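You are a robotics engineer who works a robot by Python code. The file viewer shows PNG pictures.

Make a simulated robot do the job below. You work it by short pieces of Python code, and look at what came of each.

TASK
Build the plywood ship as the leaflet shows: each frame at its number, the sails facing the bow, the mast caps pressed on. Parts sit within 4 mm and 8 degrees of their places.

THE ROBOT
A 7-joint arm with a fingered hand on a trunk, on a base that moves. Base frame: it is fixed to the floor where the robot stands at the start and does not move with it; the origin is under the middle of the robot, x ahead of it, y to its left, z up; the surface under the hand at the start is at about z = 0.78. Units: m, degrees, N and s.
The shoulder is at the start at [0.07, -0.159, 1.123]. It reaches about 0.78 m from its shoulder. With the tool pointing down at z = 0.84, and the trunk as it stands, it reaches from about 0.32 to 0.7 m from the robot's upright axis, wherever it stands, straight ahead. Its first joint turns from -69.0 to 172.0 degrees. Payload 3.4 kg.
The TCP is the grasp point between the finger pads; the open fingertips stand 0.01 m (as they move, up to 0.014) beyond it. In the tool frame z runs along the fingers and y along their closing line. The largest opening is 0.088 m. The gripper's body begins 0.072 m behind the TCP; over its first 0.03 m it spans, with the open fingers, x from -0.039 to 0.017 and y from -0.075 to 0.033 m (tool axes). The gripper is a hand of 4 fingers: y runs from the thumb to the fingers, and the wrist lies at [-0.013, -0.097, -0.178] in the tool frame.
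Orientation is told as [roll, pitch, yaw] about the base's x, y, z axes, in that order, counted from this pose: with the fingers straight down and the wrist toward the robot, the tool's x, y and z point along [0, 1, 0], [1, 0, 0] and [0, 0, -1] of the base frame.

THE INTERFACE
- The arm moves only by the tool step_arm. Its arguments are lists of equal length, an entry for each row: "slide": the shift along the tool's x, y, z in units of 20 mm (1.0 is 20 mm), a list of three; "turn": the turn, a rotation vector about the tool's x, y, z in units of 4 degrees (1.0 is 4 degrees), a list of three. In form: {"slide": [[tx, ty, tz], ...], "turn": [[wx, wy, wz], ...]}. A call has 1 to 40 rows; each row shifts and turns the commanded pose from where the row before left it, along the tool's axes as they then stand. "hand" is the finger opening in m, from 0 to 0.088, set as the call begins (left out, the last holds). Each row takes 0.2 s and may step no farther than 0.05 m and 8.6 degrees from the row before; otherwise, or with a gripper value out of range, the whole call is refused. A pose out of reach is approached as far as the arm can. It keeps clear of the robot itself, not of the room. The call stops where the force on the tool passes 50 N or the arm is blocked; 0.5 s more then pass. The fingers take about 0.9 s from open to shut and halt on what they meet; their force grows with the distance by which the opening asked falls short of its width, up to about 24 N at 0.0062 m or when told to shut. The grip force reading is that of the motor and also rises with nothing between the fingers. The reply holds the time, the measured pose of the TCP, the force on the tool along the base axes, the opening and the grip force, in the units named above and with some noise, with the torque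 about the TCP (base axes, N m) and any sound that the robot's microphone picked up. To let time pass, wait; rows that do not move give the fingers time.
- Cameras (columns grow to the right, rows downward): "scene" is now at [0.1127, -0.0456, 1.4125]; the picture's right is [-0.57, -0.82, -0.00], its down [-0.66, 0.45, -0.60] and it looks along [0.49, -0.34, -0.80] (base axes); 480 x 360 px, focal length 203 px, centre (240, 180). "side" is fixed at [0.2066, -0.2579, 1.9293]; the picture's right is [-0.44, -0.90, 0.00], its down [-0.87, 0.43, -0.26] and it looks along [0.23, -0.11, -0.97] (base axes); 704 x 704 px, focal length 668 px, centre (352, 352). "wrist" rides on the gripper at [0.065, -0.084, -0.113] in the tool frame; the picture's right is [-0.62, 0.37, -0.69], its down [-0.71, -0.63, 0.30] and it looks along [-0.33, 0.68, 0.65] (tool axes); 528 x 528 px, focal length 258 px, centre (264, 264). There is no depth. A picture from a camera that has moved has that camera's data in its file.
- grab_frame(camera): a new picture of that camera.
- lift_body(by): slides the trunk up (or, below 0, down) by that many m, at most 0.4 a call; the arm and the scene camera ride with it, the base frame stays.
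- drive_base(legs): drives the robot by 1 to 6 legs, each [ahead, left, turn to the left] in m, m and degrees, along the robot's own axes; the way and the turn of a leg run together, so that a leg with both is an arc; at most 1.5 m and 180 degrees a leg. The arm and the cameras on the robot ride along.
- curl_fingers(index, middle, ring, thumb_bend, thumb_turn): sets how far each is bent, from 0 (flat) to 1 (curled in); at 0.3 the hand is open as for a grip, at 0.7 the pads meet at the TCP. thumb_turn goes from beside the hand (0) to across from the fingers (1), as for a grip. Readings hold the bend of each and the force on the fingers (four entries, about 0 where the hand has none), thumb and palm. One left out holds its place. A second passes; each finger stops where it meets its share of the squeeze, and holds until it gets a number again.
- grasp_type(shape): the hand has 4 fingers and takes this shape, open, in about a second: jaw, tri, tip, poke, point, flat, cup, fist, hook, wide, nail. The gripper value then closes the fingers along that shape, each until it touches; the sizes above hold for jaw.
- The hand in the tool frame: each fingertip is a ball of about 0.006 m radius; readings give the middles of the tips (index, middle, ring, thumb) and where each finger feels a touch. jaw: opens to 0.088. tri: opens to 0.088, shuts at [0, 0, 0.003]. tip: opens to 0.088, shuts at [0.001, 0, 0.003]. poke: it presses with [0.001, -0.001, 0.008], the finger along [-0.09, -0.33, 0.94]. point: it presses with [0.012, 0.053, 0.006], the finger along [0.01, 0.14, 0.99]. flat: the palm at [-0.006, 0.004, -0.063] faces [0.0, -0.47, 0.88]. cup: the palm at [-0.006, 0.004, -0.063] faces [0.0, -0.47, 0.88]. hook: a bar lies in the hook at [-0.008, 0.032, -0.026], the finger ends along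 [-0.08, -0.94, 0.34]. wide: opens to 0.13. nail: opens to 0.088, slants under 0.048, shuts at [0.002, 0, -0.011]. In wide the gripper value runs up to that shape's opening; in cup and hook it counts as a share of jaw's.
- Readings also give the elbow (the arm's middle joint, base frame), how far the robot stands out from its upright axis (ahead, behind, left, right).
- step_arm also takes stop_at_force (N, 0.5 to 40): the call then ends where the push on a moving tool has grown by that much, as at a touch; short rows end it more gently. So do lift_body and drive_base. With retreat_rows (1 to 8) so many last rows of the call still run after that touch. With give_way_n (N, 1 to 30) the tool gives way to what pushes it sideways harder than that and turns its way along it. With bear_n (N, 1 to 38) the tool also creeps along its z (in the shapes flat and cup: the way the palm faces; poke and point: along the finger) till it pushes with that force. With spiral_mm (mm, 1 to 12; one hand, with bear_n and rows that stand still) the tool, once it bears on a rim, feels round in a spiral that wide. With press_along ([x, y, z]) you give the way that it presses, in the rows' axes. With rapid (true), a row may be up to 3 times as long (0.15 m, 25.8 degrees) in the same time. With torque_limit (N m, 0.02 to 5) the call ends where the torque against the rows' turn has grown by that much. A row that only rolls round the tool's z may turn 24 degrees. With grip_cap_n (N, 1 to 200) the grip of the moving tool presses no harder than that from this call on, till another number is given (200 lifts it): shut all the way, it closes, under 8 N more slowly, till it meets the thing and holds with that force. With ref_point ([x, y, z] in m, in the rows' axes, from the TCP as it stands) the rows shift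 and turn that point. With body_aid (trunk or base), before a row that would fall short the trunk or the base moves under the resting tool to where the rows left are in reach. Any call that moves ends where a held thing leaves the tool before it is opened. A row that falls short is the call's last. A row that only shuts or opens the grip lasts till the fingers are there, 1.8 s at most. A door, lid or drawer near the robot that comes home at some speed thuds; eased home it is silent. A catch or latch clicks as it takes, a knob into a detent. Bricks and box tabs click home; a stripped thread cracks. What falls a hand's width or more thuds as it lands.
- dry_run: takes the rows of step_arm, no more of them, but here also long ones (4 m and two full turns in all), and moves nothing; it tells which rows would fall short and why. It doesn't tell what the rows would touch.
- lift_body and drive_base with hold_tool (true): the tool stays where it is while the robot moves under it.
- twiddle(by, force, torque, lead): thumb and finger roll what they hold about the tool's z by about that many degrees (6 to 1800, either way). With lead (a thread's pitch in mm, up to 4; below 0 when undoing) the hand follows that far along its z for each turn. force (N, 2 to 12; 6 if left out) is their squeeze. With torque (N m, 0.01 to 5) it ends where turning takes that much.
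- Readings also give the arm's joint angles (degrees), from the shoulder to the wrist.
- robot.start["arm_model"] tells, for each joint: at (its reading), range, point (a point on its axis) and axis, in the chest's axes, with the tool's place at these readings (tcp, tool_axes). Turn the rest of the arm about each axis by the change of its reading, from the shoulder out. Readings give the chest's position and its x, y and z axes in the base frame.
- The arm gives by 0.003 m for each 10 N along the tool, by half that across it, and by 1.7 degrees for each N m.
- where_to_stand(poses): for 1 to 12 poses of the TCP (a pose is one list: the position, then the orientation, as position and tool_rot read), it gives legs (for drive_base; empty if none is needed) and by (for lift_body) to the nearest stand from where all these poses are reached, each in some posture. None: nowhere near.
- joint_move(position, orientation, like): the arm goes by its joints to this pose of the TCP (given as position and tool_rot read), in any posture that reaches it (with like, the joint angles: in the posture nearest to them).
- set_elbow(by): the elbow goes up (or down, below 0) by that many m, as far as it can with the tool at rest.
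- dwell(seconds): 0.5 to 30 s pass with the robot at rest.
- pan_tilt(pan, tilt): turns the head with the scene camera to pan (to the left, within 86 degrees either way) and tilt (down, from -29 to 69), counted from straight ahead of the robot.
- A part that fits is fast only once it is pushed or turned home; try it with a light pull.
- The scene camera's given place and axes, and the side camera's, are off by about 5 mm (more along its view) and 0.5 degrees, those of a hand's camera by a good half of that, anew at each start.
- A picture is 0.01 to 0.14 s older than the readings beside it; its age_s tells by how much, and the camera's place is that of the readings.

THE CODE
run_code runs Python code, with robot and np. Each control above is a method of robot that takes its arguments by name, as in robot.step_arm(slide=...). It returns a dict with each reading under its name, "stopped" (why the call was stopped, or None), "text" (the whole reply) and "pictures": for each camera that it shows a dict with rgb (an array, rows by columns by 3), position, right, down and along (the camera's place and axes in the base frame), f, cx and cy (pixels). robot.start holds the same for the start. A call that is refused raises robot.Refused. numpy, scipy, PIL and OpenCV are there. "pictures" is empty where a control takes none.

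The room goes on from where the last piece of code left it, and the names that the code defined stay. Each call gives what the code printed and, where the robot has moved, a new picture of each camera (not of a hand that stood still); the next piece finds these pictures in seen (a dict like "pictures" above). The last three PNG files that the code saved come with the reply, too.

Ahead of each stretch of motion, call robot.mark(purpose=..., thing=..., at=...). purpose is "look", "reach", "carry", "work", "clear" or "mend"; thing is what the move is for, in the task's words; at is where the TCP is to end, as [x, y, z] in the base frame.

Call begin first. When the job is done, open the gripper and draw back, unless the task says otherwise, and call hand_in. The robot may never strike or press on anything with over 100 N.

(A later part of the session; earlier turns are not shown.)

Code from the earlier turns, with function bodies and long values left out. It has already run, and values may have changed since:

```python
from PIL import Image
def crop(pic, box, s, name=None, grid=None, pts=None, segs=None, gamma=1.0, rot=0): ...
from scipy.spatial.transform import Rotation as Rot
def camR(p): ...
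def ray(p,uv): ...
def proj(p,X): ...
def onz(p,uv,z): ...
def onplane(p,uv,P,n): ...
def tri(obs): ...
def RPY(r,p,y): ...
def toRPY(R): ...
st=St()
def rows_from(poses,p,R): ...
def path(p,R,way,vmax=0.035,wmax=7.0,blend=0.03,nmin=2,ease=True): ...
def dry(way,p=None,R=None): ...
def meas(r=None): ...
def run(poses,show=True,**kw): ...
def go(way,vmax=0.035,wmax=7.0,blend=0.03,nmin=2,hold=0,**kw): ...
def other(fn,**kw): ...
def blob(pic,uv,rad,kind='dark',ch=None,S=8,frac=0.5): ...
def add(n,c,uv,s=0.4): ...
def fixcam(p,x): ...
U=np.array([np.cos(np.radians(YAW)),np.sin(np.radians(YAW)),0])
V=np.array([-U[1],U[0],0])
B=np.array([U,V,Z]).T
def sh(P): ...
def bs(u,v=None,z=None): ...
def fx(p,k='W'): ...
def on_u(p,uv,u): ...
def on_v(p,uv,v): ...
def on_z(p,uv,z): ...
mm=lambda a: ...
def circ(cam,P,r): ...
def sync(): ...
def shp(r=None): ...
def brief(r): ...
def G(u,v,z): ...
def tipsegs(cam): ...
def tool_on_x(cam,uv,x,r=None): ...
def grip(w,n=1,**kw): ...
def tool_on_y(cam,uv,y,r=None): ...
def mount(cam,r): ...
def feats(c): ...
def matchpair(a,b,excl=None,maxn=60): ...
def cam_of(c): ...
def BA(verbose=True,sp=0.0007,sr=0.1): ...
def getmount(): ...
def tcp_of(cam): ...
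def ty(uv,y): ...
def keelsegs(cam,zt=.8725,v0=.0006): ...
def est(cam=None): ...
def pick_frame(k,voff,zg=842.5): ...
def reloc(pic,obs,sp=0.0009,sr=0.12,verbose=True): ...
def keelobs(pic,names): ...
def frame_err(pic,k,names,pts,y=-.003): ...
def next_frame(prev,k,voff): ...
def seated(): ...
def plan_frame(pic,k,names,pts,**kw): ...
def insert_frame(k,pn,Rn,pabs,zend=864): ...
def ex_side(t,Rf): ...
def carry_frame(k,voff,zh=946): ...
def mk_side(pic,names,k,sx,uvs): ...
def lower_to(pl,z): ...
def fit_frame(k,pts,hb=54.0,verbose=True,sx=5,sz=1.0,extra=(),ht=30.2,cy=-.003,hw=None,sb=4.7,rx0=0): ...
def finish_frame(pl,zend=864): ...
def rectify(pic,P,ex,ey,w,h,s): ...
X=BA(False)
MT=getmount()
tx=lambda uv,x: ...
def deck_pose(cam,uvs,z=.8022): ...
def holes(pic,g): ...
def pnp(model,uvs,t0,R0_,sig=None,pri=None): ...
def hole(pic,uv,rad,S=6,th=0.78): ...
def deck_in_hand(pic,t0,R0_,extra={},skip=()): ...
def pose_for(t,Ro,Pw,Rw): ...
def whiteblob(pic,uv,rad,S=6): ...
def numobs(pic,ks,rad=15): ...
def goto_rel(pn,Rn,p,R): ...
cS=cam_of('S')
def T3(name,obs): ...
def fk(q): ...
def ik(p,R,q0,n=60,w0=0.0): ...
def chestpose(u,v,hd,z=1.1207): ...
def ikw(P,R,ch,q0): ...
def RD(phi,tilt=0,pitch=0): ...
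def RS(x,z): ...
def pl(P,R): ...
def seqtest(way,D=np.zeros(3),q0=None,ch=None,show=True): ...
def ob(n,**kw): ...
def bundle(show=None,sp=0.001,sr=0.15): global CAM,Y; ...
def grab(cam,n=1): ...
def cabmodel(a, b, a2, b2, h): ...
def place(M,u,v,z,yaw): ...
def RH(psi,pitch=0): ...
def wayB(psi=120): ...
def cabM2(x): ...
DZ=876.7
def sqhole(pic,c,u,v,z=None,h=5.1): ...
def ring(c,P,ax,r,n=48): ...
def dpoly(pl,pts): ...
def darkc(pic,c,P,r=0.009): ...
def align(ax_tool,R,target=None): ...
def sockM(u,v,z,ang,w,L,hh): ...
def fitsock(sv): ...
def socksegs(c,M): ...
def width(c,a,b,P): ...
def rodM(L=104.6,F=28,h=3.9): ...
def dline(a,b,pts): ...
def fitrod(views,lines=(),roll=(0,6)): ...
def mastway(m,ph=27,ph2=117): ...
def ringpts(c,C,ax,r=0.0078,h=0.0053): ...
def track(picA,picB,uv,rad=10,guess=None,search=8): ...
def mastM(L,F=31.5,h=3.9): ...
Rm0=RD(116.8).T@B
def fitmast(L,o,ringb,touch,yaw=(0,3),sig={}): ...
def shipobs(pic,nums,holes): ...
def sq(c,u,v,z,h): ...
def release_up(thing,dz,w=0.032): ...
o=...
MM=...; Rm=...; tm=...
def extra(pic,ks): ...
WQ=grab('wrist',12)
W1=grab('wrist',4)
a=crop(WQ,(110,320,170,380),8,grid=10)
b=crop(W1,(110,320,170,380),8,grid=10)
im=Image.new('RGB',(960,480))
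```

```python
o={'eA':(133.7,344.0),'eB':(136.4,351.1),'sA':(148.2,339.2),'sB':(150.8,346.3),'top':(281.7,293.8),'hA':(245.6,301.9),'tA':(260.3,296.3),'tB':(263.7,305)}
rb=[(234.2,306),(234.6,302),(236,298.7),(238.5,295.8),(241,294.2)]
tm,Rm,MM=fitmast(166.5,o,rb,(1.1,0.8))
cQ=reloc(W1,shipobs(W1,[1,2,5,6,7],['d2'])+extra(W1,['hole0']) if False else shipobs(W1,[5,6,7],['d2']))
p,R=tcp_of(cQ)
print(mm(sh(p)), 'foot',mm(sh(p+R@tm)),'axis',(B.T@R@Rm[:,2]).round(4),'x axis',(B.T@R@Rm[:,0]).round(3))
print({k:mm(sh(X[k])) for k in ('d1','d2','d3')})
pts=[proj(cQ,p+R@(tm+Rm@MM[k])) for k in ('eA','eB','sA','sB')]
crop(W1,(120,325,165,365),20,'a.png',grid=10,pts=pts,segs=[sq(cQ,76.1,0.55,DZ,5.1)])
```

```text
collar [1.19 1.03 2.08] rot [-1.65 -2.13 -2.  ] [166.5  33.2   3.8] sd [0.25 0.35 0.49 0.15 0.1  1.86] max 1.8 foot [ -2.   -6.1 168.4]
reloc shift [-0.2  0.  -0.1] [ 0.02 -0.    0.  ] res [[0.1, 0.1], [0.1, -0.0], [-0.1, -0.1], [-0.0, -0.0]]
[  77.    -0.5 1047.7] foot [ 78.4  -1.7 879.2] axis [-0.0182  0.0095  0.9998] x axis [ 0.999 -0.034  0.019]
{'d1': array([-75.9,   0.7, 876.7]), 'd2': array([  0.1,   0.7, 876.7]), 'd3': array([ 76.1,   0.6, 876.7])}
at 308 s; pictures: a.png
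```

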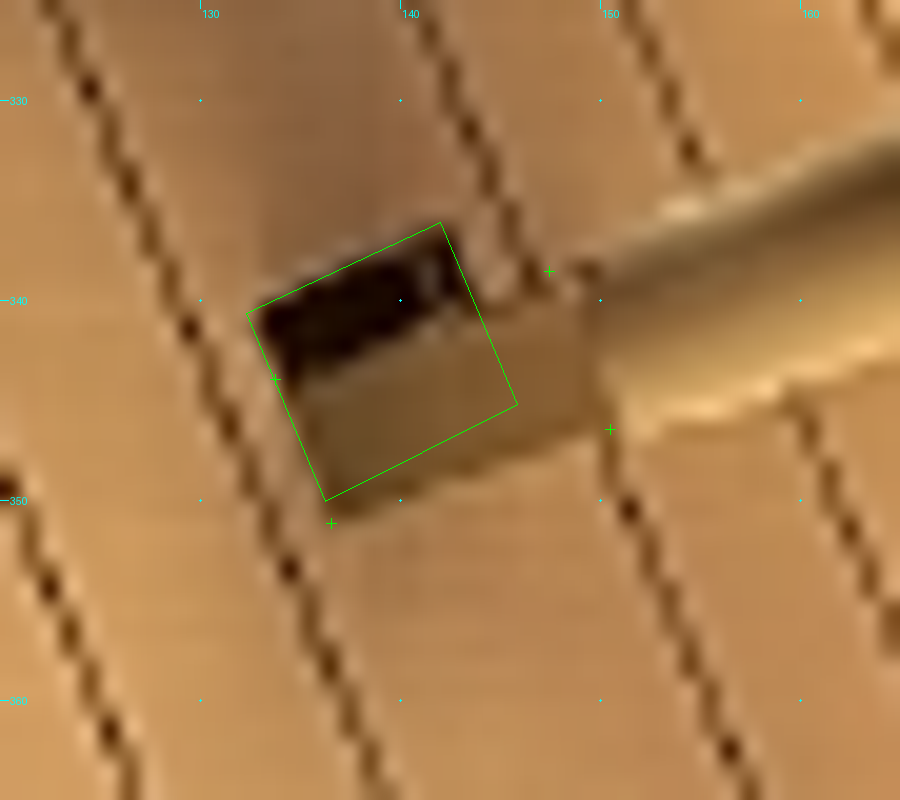

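```python
Rw=B@Rot.from_euler('z',-1.0,degrees=True).as_matrix()
pn,Rn=pose_for(tm,Rm,G(76.0,0.3,879.0),Rw)
pc,Rc=goto_rel(pn,Rn,p,R)
print(mm(sh(pn)),mm(sh(pc)),np.degrees(Rot.from_matrix(Rn@R.T).as_rotvec()).round(2))
robot.mark(purpose='carry',thing='blue mast',at=pc.tolist())
r=go([(pc,Rc)],hold=1,stop_at_force=2.5)
W1=grab('wrist',4); S1=grab('side',4)
cQ=reloc(W1,shipobs(W1,[5,6,7],['d2']))
p,R=tcp_of(cQ)
print(mm(sh(p)), 'foot',mm(sh(p+R@tm)),'axis',(B.T@R@Rm[:,2]).round(4),'x axis',(B.T@R@Rm[:,0]).round(3))
pts=[proj(cQ,p+R@(tm+Rm@MM[k])) for k in ('eA','eB','sA','sB')]
q=proj(cQ,X['d3']).astype(int)
crop(W1,(q[0]-20,q[1]-20,q[0]+25,q[1]+20),20,'a.png',grid=10,pts=pts,segs=[sq(cQ,76.1,0.55,DZ,5.1)])
q=proj(cS,X['d3']).astype(int)
crop(S1,(q[0]-25,q[1]-25,q[0]+25,q[1]+25),18,'b.png',grid=10,pts=[proj(cS,p+R@(tm+Rm@MM[k])) for k in ('eA','eB')],segs=[sq(cS,76.1,0.55,DZ,5.1)])
```

```text
[  77.6   -0.1 1047.5] [  79.2    1.2 1047.9] [ 0.83 -0.83  0.93]
t 308.4 stop None | ship [  78.3    0.5 1046.3] rot [1.1, -2.6, 9.4] err [-1.  -0.7 -1.6] F [ 0.9  0.2 -0.3] M [-0.04 -0.01 -0.03] w 0.0075 g 8.7 ff [5.8, 5.2, 0.0, 0.1, 8.8, 0.0]
    {'touch': [[0.0055, 0.0083, 0.004], [-0.0052, 0.0061, 0.0036], None, [0.0007, -0.0071, 0.0017]]}
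reloc shift [-0.2 -0.6 -0.1] [ 0.   -0.05 -0.01] res [[0.1, 0.1], [0.1, 0.0], [-0.0, 0.0], [-0.1, -0.0]]
[  78.1    0.6 1047.2] foot [ 76.6   1.5 878.7] axis [-0.0003 -0.0031  1.    ] x axis [ 1.    -0.025  0.   ]
at 308 s; pictures: scene, wrist, side, a.png, b.png
```

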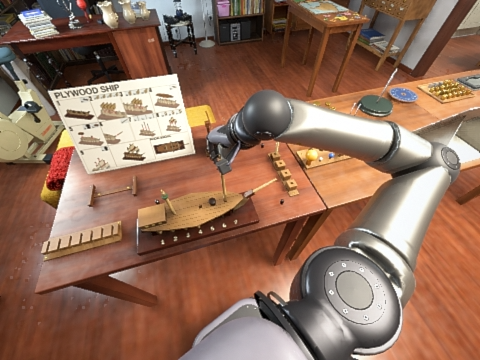

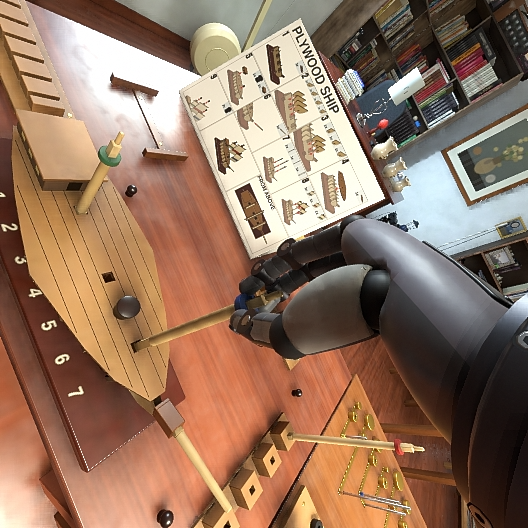

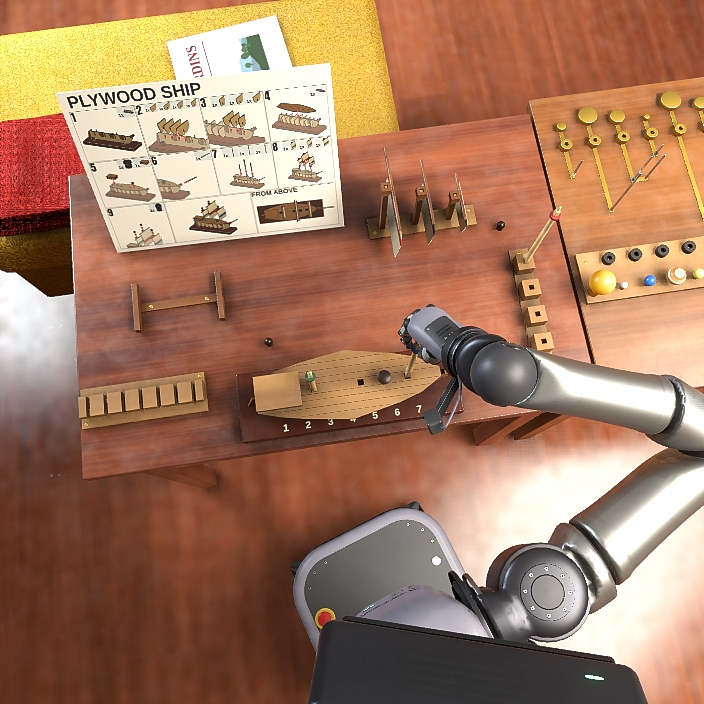

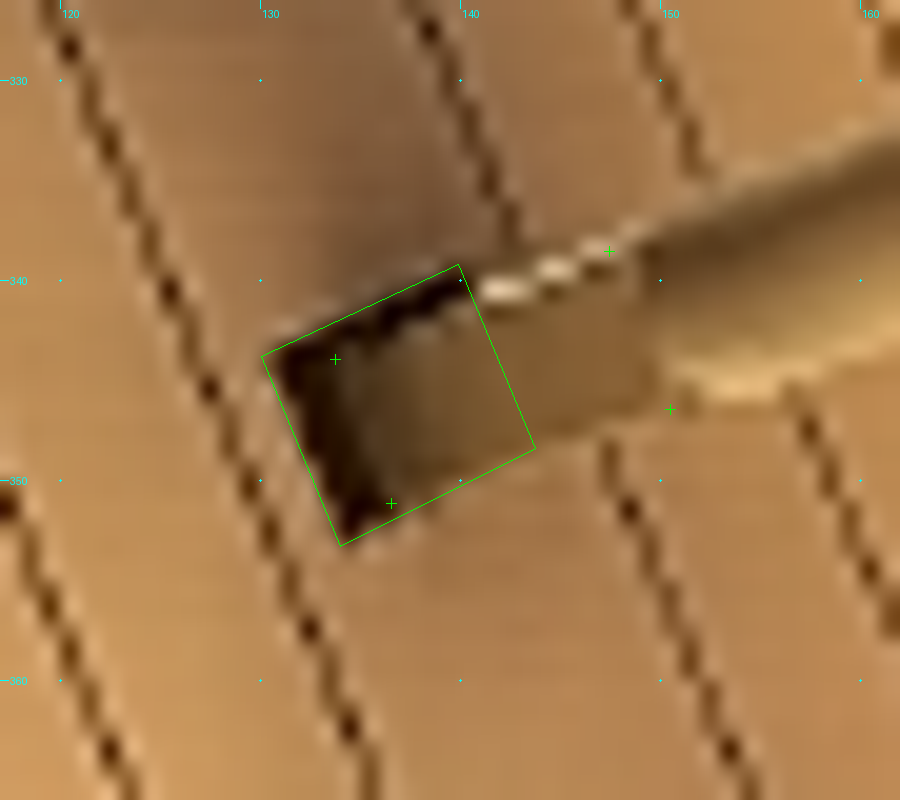

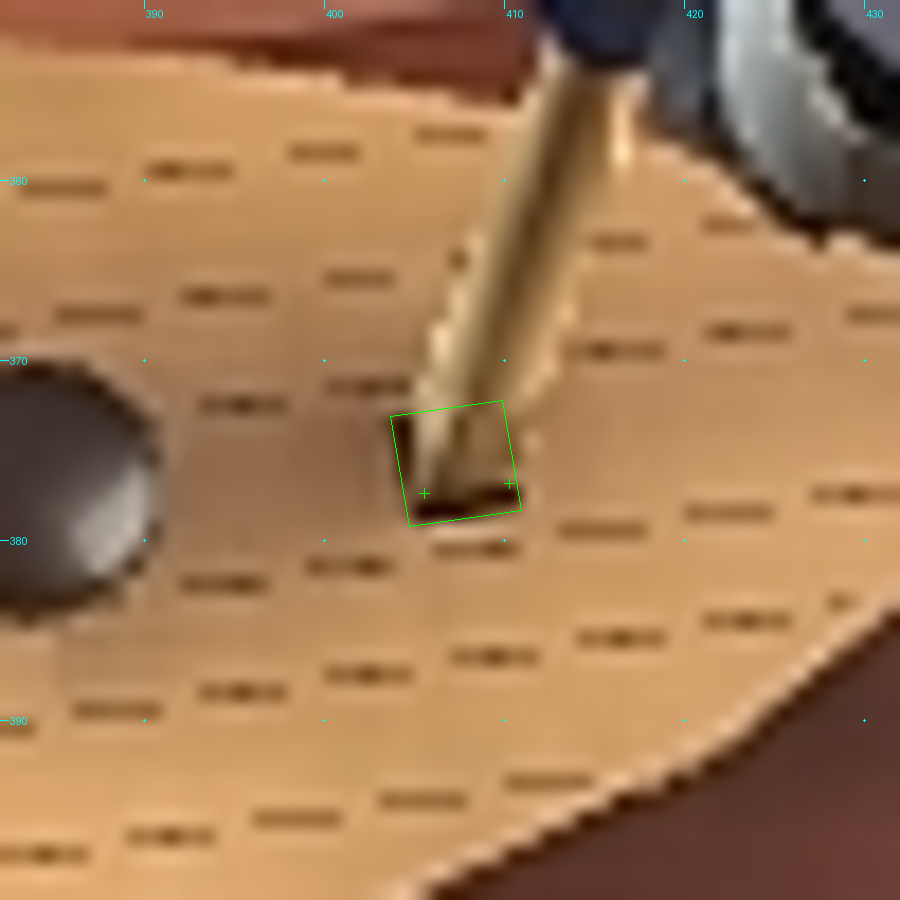

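```python
p0=st.p-0.0005*U-0.0010*V
robot.mark(purpose='carry',thing='blue mast',at=(p0-[0,0,0.037]).tolist())
r=run([(p0-[0,0,d/1000],st.R) for d in (0,0.5,1.5,3,5,8,12,17,22,27,31,34,36,37.5,39)],stop_at_force=1.8)
W1=grab('wrist',4)
cQ=reloc(W1,shipobs(W1,[5,6,7],['d2']))
p,R=tcp_of(cQ)
print(mm(sh(p)), 'foot',mm(sh(p+R@tm)),'axis',(B.T@R@Rm[:,2]).round(4),'x axis',(B.T@R@Rm[:,0]).round(3))
pts=[proj(cQ,p+R@(tm+Rm@MM[k])) for k in MM]
crop(W1,(120,270,300,400),5.5,'a.png',grid=10,pts=pts,segs=[sq(cQ,76.1,0.55,DZ,5.1)])
```

```text
t 310.1 stop stopped in row 6: the force on the tool changed by as much as was asked; the commanded pose now lies on the row's line, as far along as the tool got | ship [  77.1   -1.1 1044.7] rot [1.1, -2.6, 9.4] err [0. 0. 0.] F [-0.  -0.2  0.4] M [ 0.01 -0.04  0.03] w 0.0068 g 8.9 ff [6.2, 5.7, 0.1, 0.1, 8.7, 0.0]
    {'touch': [[0.0064, 0.0077, 0.0032], [-0.0053, 0.0061, 0.0032], None, [0.0003, -0.007, 0.002]], 'stopped in row 6': "the force on the tool changed by as much as was asked; the commanded pose now lies on the row's line, as far along as the tool got"}
reloc shift [0.  0.4 0.3] [ 0.02  0.05 -0.02] res [[0.1, 0.1], [0.1, 0.1], [0.0, 0.1], [-0.0, -0.1]]
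[  76.6   -0.3 1045.7] foot [ 75.2   1.  877.2] axis [-0.0012 -0.0051  1.    ] x axis [ 1.    -0.026  0.001]
at 310 s; pictures: scene, wrist, side, a.png
```

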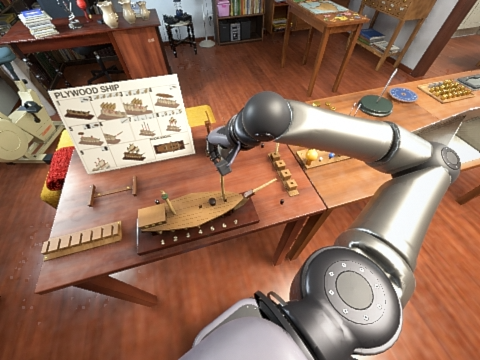

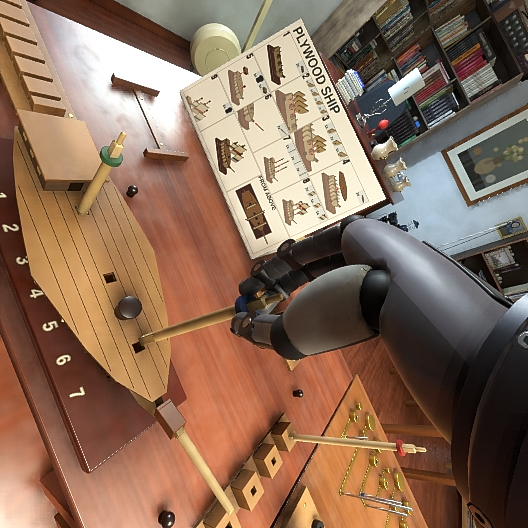

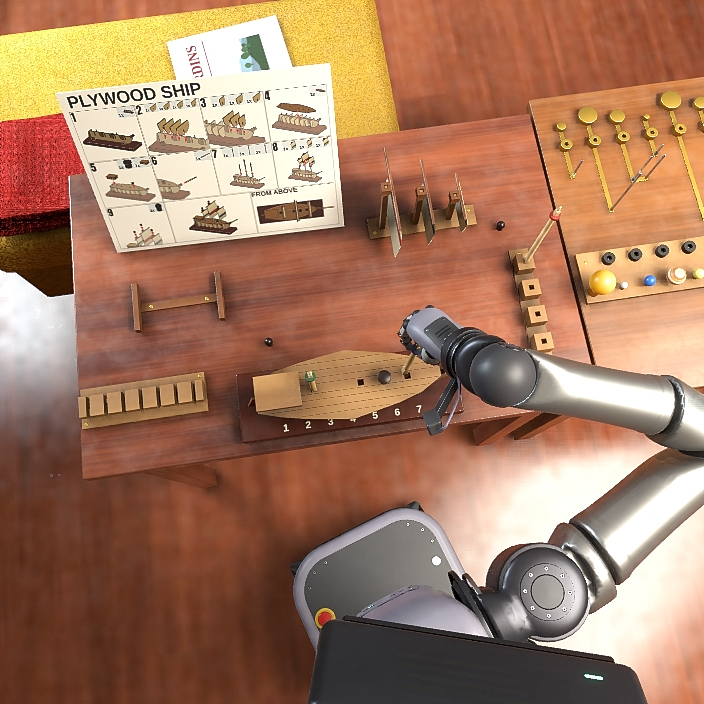

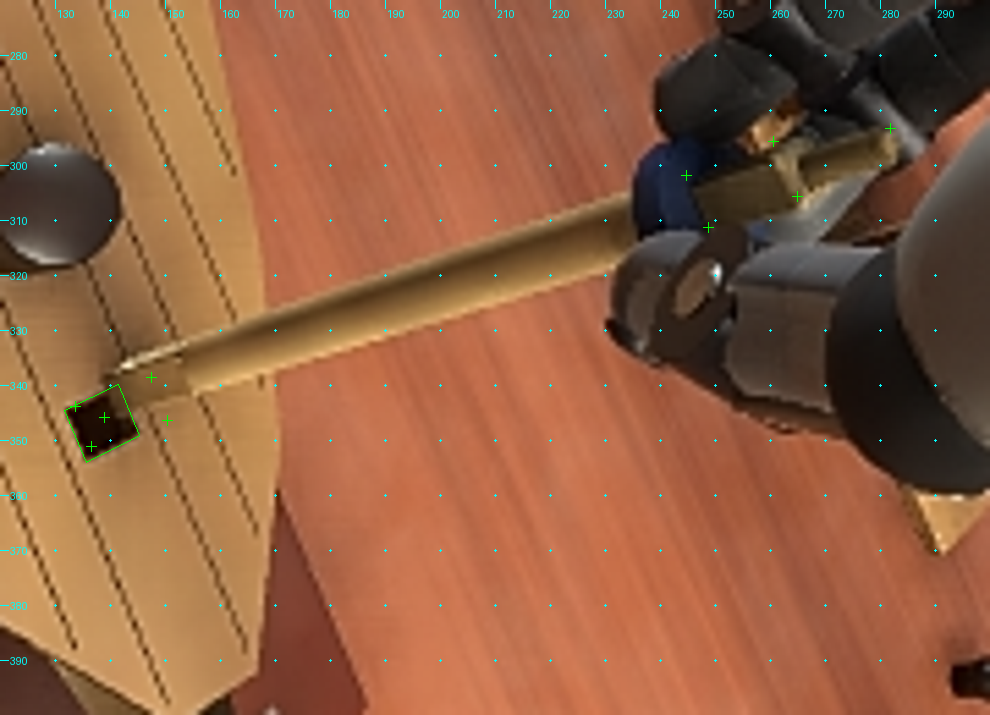

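```python
S1=grab('side',4); W2=grab('wrist',4)
print(st.last['text'])
crop(W2,(122,322,167,362),20,'a.png',grid=5,segs=[sq(cQ,76.1,0.55,DZ,5.1)])
crop(W2,(215,270,300,340),11,'c.png',grid=10)
q=proj(cS,X['d3']).astype(int)
crop(S1,(q[0]-25,q[1]-25,q[0]+25,q[1]+25),18,'b.png',grid=10,segs=[sq(cS,76.1,0.55,DZ,5.1)])
```

```text
t: 310.1
position: [0.3785, -0.4435, 1.0447]
tool_rot: [1.1, -2.6, 9.4]
contact_force: [-0.2, 0.1, 0.4]
moment: [-0.04, 0.0, 0.03]
gripper_width: 0.0068
grasp_force: 8.9
shape: tri
bend: [0.66, 0.68, 1.0, 0.66, 1.0]
finger forces: [6.2, 5.7, 0.1, 0.1, 8.7, 0.0]
fingertips: [[0.0084, 0.0102, 0.0036], [-0.0077, 0.0092, 0.0027], [-0.021, -0.0028, -0.054], [-0.0008, -0.0105, 0.0023]]
touch: [[0.0064, 0.0077, 0.0032], [-0.0053, 0.0061, 0.0032], -, [0.0003, -0.007, 0.002]]
joint angles: [87.3, 85.2, 117.0, 139.0, 80.6, 77.5, -133.4]
elbow: [0.1034, -0.6895, 1.1302]
joints allow a turn about the tool's z of: [320.0, -20.0]
trunk travel left (down, up): [-0.742, 0.098]
robot x, y, heading: [-0.0198, -0.2525, 0.2]
stands out: [0.44, 0.253, 0.251, 0.503]
chest position: [-0.0177, -0.2585, 1.1187]
chest axes: [[1.0, 0.0014, -0.0001], [-0.0014, 1.0, 0.0016], [0.0001, -0.0016, 1.0]]
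head pan, tilt: [-34.5, 53.1]
stopped in row 6: the force on the tool changed by as much as was asked; the commanded pose now lies on the row's line, as far along as the tool got
at 310 s; pictures: a.png, c.png, b.png
```

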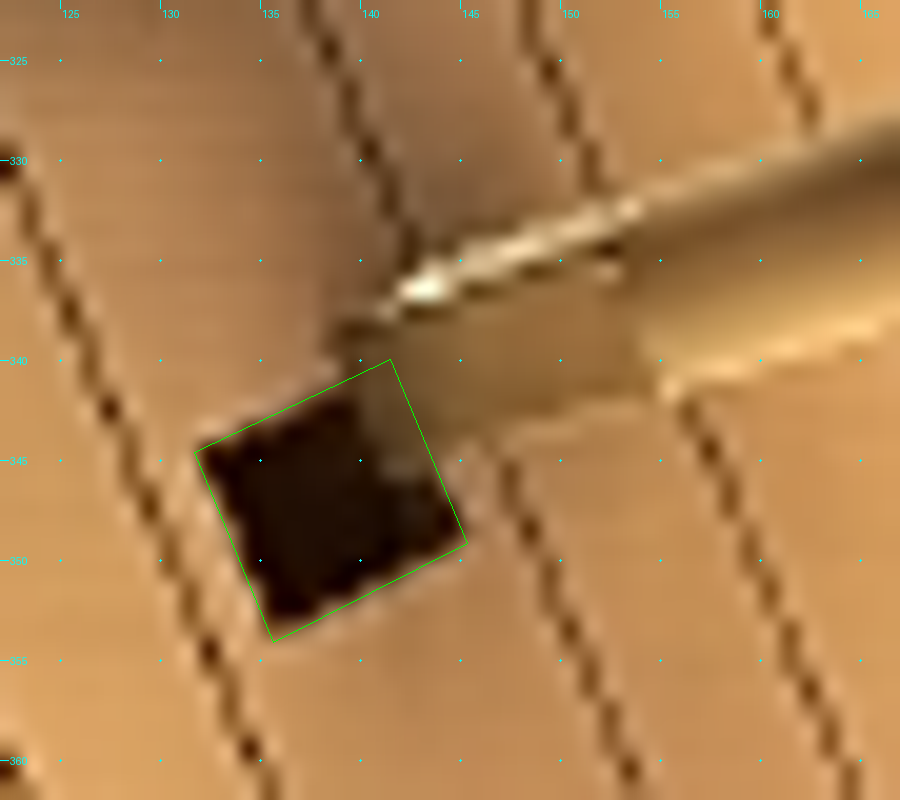

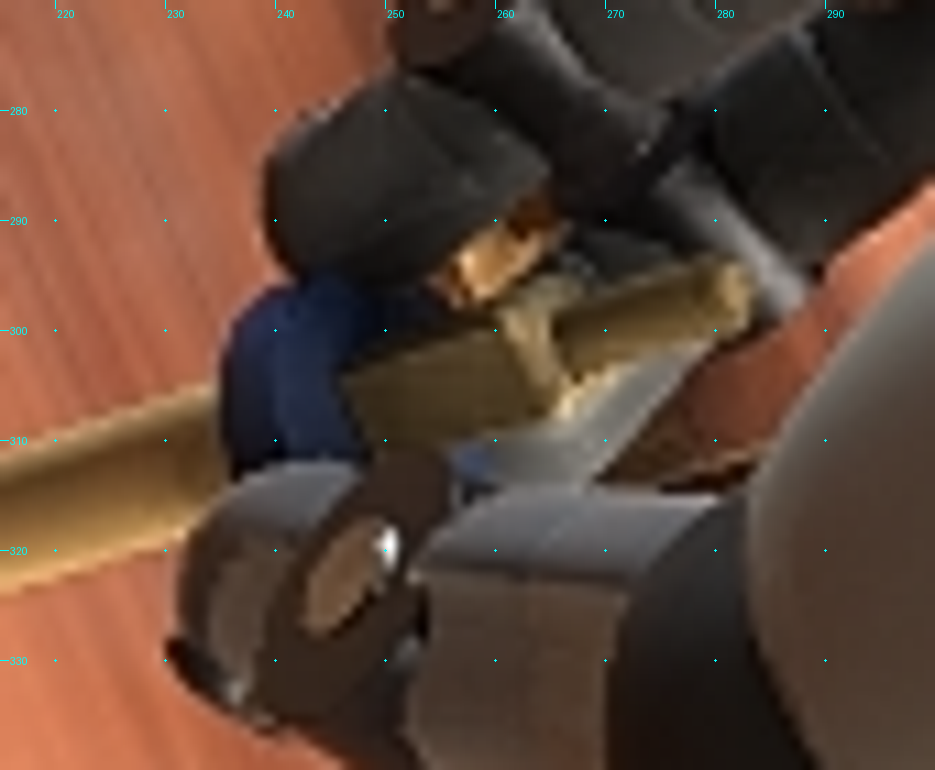

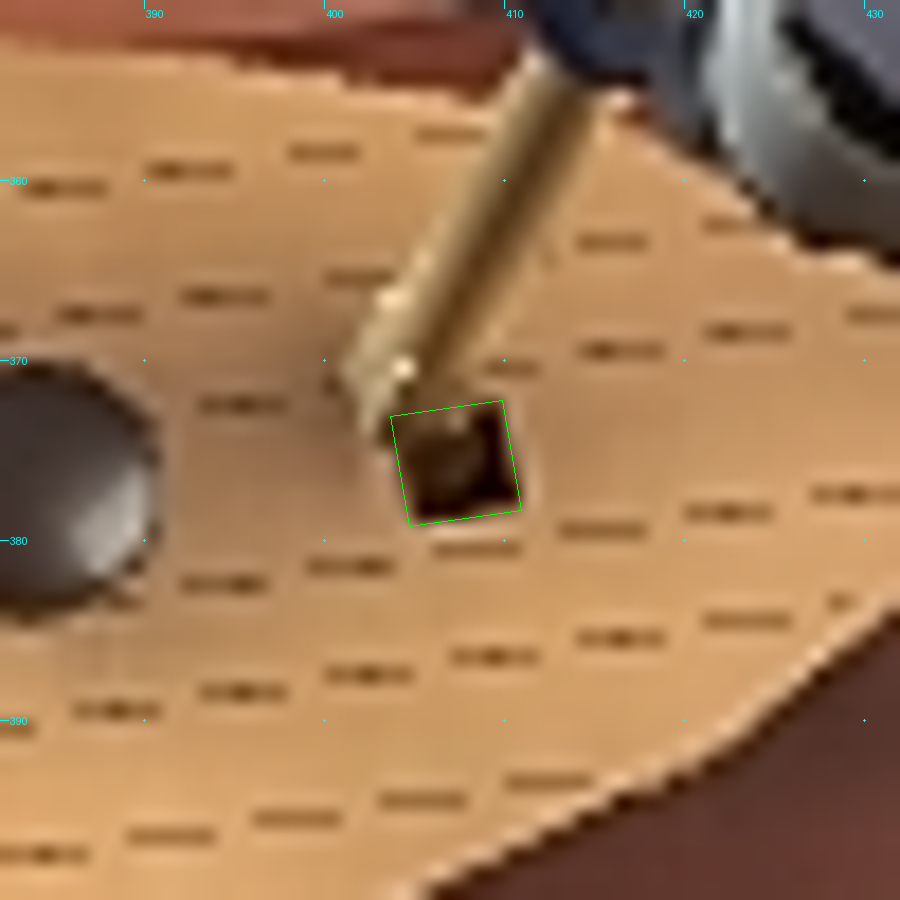

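```python
for r_,p_,R_ in st.log[-14:]:
    print(r_['t'],r_.get('gripper_width'),r_.get('grasp_force'),(np.array(r_['fingertips'])[[0,1,3]]*1000).round(1).tolist(),r_['finger forces'] if 'finger forces' in r_ else r_.get('finger_forces'))
o={'eA':(138.4,338.8),'eB':(141.3,345.8),'sA':(152.3,334.4),'sB':(154.8,341.6),'top':(281.5,296.5),'hA':(245.8,304),'tA':(260.3,299.4),'tB':(264.2,308)}
rb=[(235.3,310),(235,305),(236,300.7),(238.5,297.3),(241,295.9)]
tm,Rm,MM=fitmast(166.5,o,rb,(0.0,0.8))
print(mm(sh(p)), 'foot',mm(sh(p+R@tm)),'axis',(B.T@R@Rm[:,2]).round(4),'x axis',(B.T@R@Rm[:,0]).round(3))
```

```text
280.1 0.006 8.7 [[7.6, 9.2, 4.0], [-7.8, 8.9, 3.1], [1.4, -12.4, 3.2]] [4.9, 5.0, 0.0, 0.0, 9.0, 0.1]
284.7 0.0063 9.2 [[7.6, 9.2, 4.0], [-7.8, 8.9, 3.1], [1.4, -12.4, 3.2]] [5.1, 5.1, 0.0, 0.0, 8.9, 0.0]
286.1 0.0063 9.0 [[7.6, 9.2, 4.0], [-7.8, 8.9, 3.1], [1.4, -12.4, 3.2]] [5.1, 5.1, 0.0, 0.1, 8.8, 0.0]
287.2 0.0063 9.8 [[7.6, 9.2, 4.0], [-7.8, 8.9, 3.1], [1.4, -12.4, 3.2]] [5.1, 5.1, 0.0, 0.0, 8.9, 0.0]
291.2 0.0065 8.6 [[7.6, 9.2, 4.0], [-7.3, 7.0, 3.2], [0.1, -12.4, 2.7]] [5.6, 4.6, 0.0, 0.1, 8.8, 0.1]
293.9 0.0315 0.0 [[7.3, 21.6, 2.4], [-8.4, 22.4, 4.0], [-0.1, -22.4, 3.3]] [0.0, 0.0, 0.0, 0.1, 0.0, 0.0]
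298.0 0.0315 0.1 [[7.3, 21.6, 2.4], [-8.4, 22.4, 4.0], [-0.1, -22.4, 3.3]] [0.0, 0.0, 0.0, 0.1, 0.0, 0.1]
299.0 0.0315 0.1 [[7.3, 21.6, 2.4], [-8.4, 22.4, 4.0], [-0.1, -22.4, 3.3]] [0.0, 0.0, 0.1, 0.1, 0.0, 0.0]
300.5 0.0072 8.9 [[7.9, 11.6, 3.7], [-8.0, 8.6, 3.3], [-0.2, -10.6, 2.8]] [4.9, 5.1, 0.1, 0.1, 8.4, 0.0]
302.2 0.0067 9.1 [[8.1, 9.9, 2.9], [-8.0, 8.6, 3.3], [-0.2, -10.6, 2.8]] [5.5, 4.4, 0.0, 0.0, 8.6, 0.1]
306.2 0.0073 9.1 [[8.2, 11.8, 3.6], [-7.7, 9.2, 2.7], [1.4, -11.1, 1.3]] [6.3, 4.5, 0.1, 0.0, 8.7, 0.0]
307.6 0.0075 8.9 [[7.3, 11.0, 3.8], [-7.7, 9.2, 2.7], [1.9, -10.7, 1.7]] [6.7, 5.5, 0.1, 0.0, 8.9, 0.1]
308.4 0.0075 8.7 [[7.7, 11.2, 3.8], [-7.7, 9.2, 2.7], [1.1, -10.8, 1.8]] [5.8, 5.2, 0.0, 0.1, 8.8, 0.0]
310.1 0.0068 8.9 [[8.4, 10.2, 3.6], [-7.7, 9.2, 2.7], [-0.8, -10.5, 2.3]] [6.2, 5.7, 0.1, 0.1, 8.7, 0.0]
collar [0.09 1.03 2.67] rot [ 0.31 -0.82 -0.1 ] [166.5  33.3   3.9] sd [0.25 0.34 0.49 0.15 0.09 1.87] max 1.3 foot [ -2.4   0.7 169.1]
[  76.6   -0.3 1045.7] foot [ 72.4   7.3 876.8] axis [ 0.0215 -0.0397  0.999 ] x axis [ 1.     0.007 -0.021]
at 310 s; pictures: none, as the robot has not moved
```

```python
Rw=B@Rot.from_euler('z',0.0,degrees=True).as_matrix()
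pn,Rn=pose_for(tm,Rm,G(76.1,0.55,878.4),Rw)
pc,Rc=goto_rel(pn,Rn,p,R)
print(mm(sh(pn)),mm(sh(pc)),np.degrees(Rot.from_matrix(Rn@R.T).as_rotvec()).round(2))
robot.mark(purpose='mend',thing='blue mast',at=pc.tolist())
p1=st.p+[0,0,0.0025]
r=run([(p1,st.R)]+path(p1,st.R,[(pc+[0,0,0.0006],Rc)],nmin=2)+[(pc+[0,0,0.0006],Rc)])
def chk(hole='d3',u=76.1,v=0.55,nums=[5,6,7],holes=['d2']):
    global W1,S1,cQ,p,R
    W1=grab('wrist',4); S1=grab('side',4)
    cQ=reloc(W1,shipobs(W1,nums,holes))
    p,R=tcp_of(cQ)
    print(mm(sh(p)), 'foot',mm(sh(p+R@tm)),'axis',(B.T@R@Rm[:,2]).round(4),'x axis',(B.T@R@Rm[:,0]).round(3))
    pts=[proj(cQ,p+R@(tm+Rm@MM[k])) for k in ('eA','eB','sA','sB')]
    print(np.round(pts,1).tolist())
    q=proj(cQ,X[hole]).astype(int)
    crop(W1,(q[0]-20,q[1]-20,q[0]+25,q[1]+20),20,'a.png',grid=5,pts=pts,segs=[sq(cQ,u,v,DZ,5.1)])
    q=proj(cS,X[hole]).astype(int)
    crop(S1,(q[0]-15,q[1]-15,q[0]+15,q[1]+15),25,'b.png',grid=5,pts=[proj(cS,p+R@(tm+Rm@MM[k])) for k in ('eA','eB')],segs=[sq(cS,u,v,DZ,5.1)])
chk()
```

```text
[  76.7   -0.3 1047.5] [  77.2   -1.1 1046.5] [-0.46  2.55 -0.41]
t 311.2 stop None | ship [  78.2   -0.3 1048.3] rot [1.0, 0.1, 8.9] err [1.  0.9 1.2] F [-0.2  0.4 -1.1] M [-0.    0.01  0.  ] w 0.0072 g 8.4 ff [6.5, 5.0, 0.0, 0.0, 8.4, 0.1]
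    {'touch': [[0.0061, 0.0066, 0.0029], [-0.0048, 0.0055, 0.0027], None, [-0.0002, -0.0071, 0.0033]]}
reloc shift [-0.1  0.1  0.5] [ 0.01  0.01 -0.02] res [[-0.1, 0.1], [0.1, 0.2], [0.1, 0.2], [0.0, -0.2]]
[  76.9   -0.8 1047.5] foot [ 76.2  -0.5 878.3] axis [0.0004 0.0031 1.    ] x axis [ 1.    -0.002 -0.   ]
[[138.5, 338.8], [141.4, 345.8], [151.5, 334.3], [154.7, 342.0]]
at 311 s; pictures: scene, wrist, side, a.png, b.png
```

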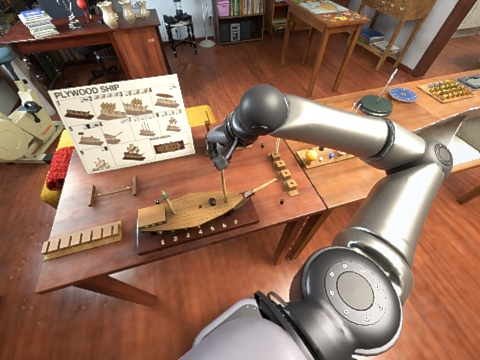

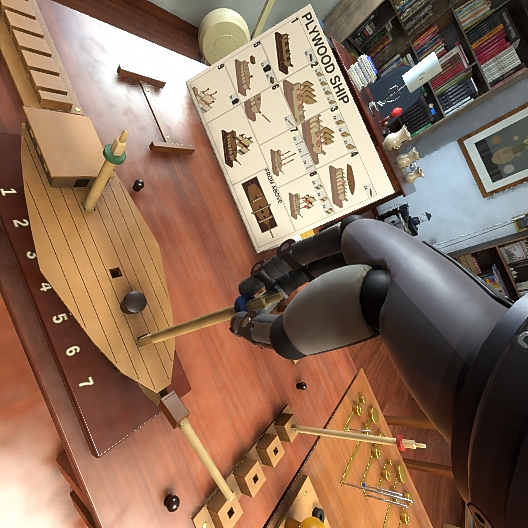

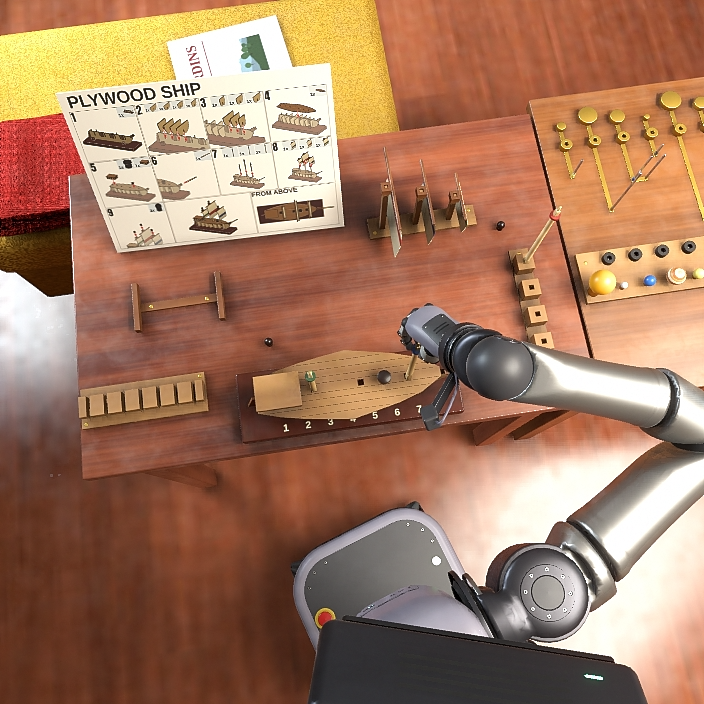

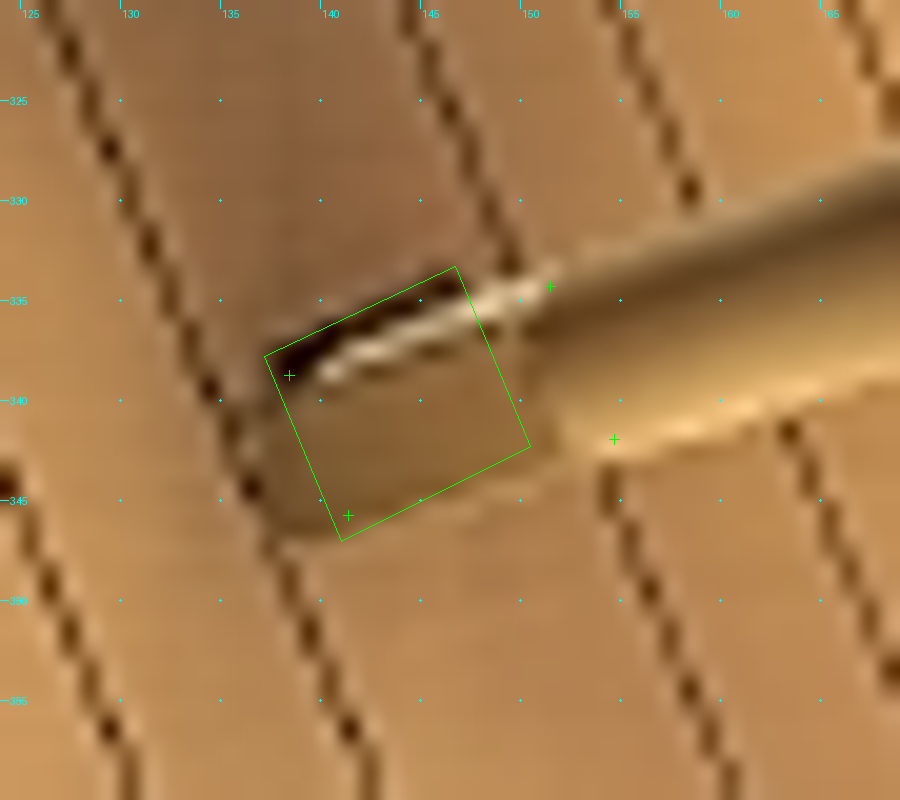

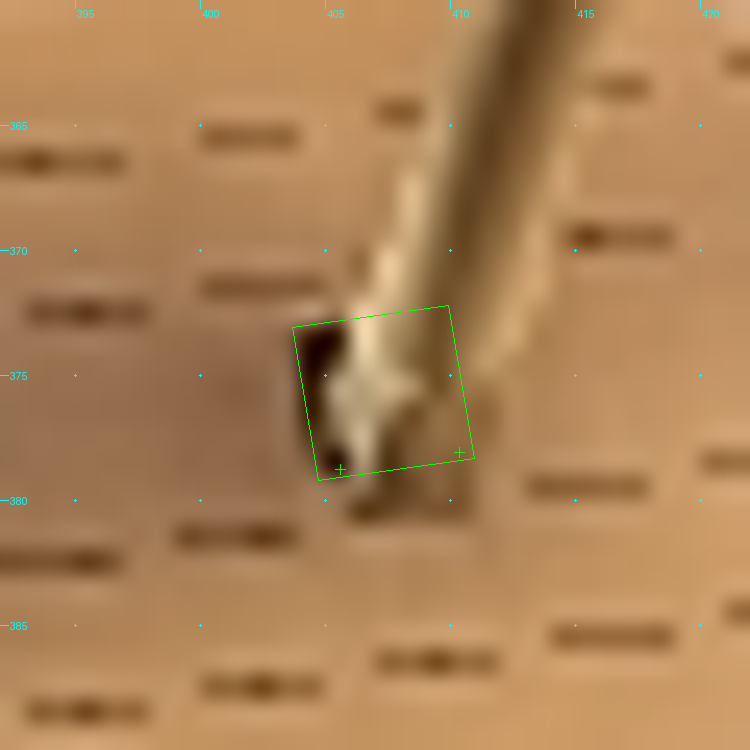

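```python
seq=[W1]
for i in range(7):
    r=robot.dwell(seconds=0.5)
    seq.append(grab('wrist',2))
    print(r['t'],r['gripper_width'],r['grasp_force'],(np.array(r['fingertips'])[[0,1,3]]*1000).round(1).tolist(),r.get('finger_forces',r.get('finger forces')))
im=Image.new('RGB',(1080,1080))
for i,w in enumerate(seq):
    im.paste(crop(w,(128,325,158,355),9,grid=10),((i%4)*270,(i//4)*270))
    im.paste(crop(w,(228,278,288,338),4.5,grid=10),((i%4)*270,540+(i//4)*270))
im.save('a.png')
```

```text
311.7 0.0072 8.7 [[8.4, 10.2, 3.6], [-7.1, 8.5, 3.1], [0.9, -11.8, 2.4]] [6.6, 4.9, 0.0, 0.0, 8.5, 0.0]
312.2 0.0072 9.1 [[8.4, 10.2, 3.6], [-7.1, 8.5, 3.1], [0.9, -11.8, 2.4]] [6.6, 4.9, 0.0, 0.0, 8.4, 0.0]
312.7 0.0072 8.7 [[8.4, 10.2, 3.6], [-7.1, 8.5, 3.1], [0.9, -11.8, 2.4]] [6.6, 4.9, 0.2, 0.0, 8.4, 0.0]
313.2 0.0072 9.2 [[8.4, 10.2, 3.6], [-7.1, 8.5, 3.1], [0.9, -11.8, 2.4]] [6.6, 4.9, 0.0, 0.1, 8.3, 0.0]
313.7 0.0072 9.1 [[8.4, 10.2, 3.6], [-7.1, 8.5, 3.1], [0.9, -11.8, 2.4]] [6.7, 4.9, 0.0, 0.0, 8.4, 0.0]
314.2 0.0072 9.1 [[8.4, 10.2, 3.6], [-7.1, 8.5, 3.1], [0.9, -11.8, 2.4]] [6.6, 4.7, 0.0, 0.0, 8.4, 0.0]
314.7 0.0072 9.1 [[8.4, 10.2, 3.6], [-7.1, 8.5, 3.1], [0.9, -11.8, 2.4]] [6.6, 4.9, 0.0, 0.0, 8.3, 0.0]
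at 315 s; pictures: scene, wrist, side, a.png
```

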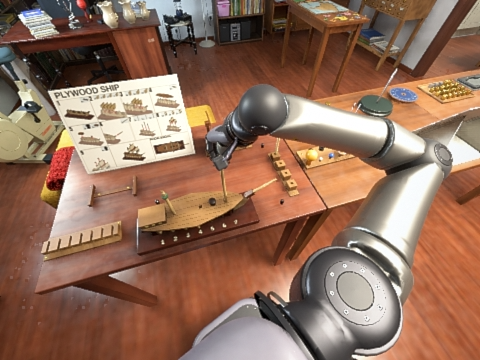

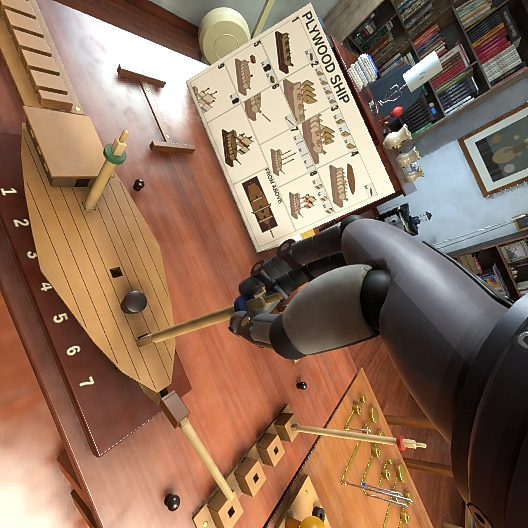

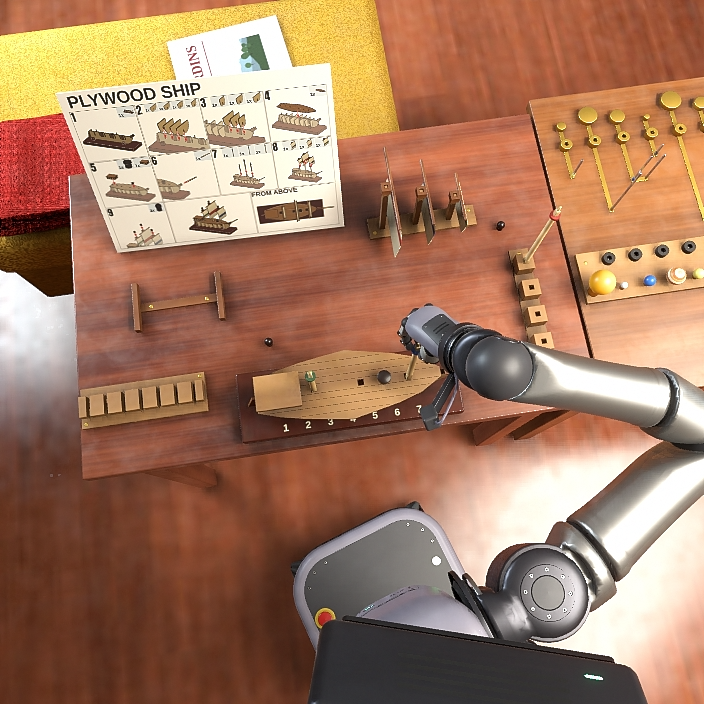

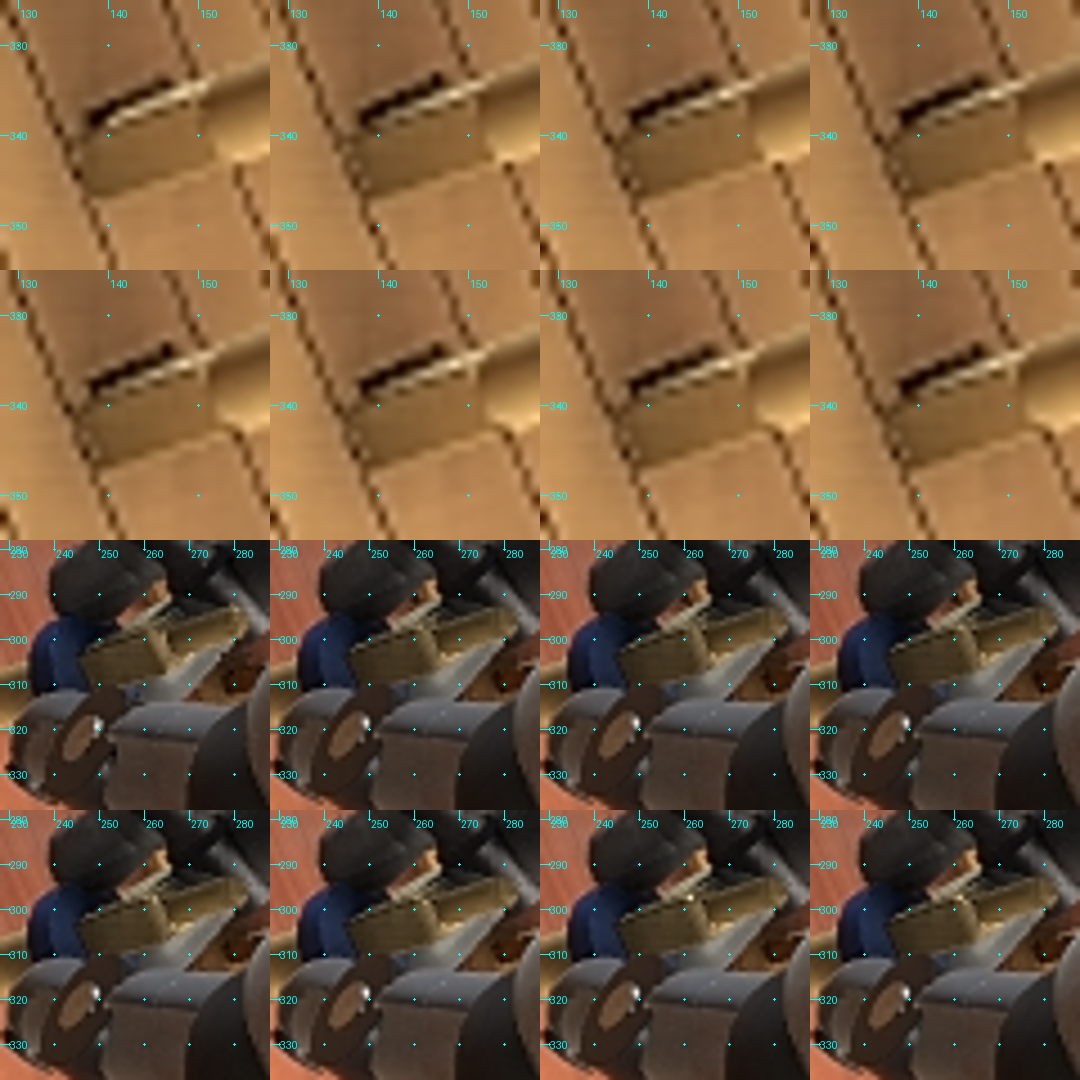

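```python
W1=grab('wrist',5); S1=grab('side',5)
cQ=reloc(W1,shipobs(W1,[5,6,7],['d2'])); p,R=tcp_of(cQ)
crop(W1,(128,325,163,355),28,'a.png',grid=5,segs=[sq(cQ,76.1,0.55,DZ,5.1)])
crop(W1,(225,280,290,325),15,'c.png',grid=5)
q=proj(cS,X['d3']).astype(int)
crop(S1,(q[0]-12,q[1]-12,q[0]+12,q[1]+12),32,'b.png',grid=5,segs=[sq(cS,76.1,0.55,DZ,5.1)])
```

```text
reloc shift [-0.1  0.   0.4] [ 0.    0.01 -0.01] res [[-0.0, 0.0], [0.0, 0.2], [0.1, 0.2], [0.0, -0.2]]
at 315 s; pictures: a.png, c.png, b.png
```

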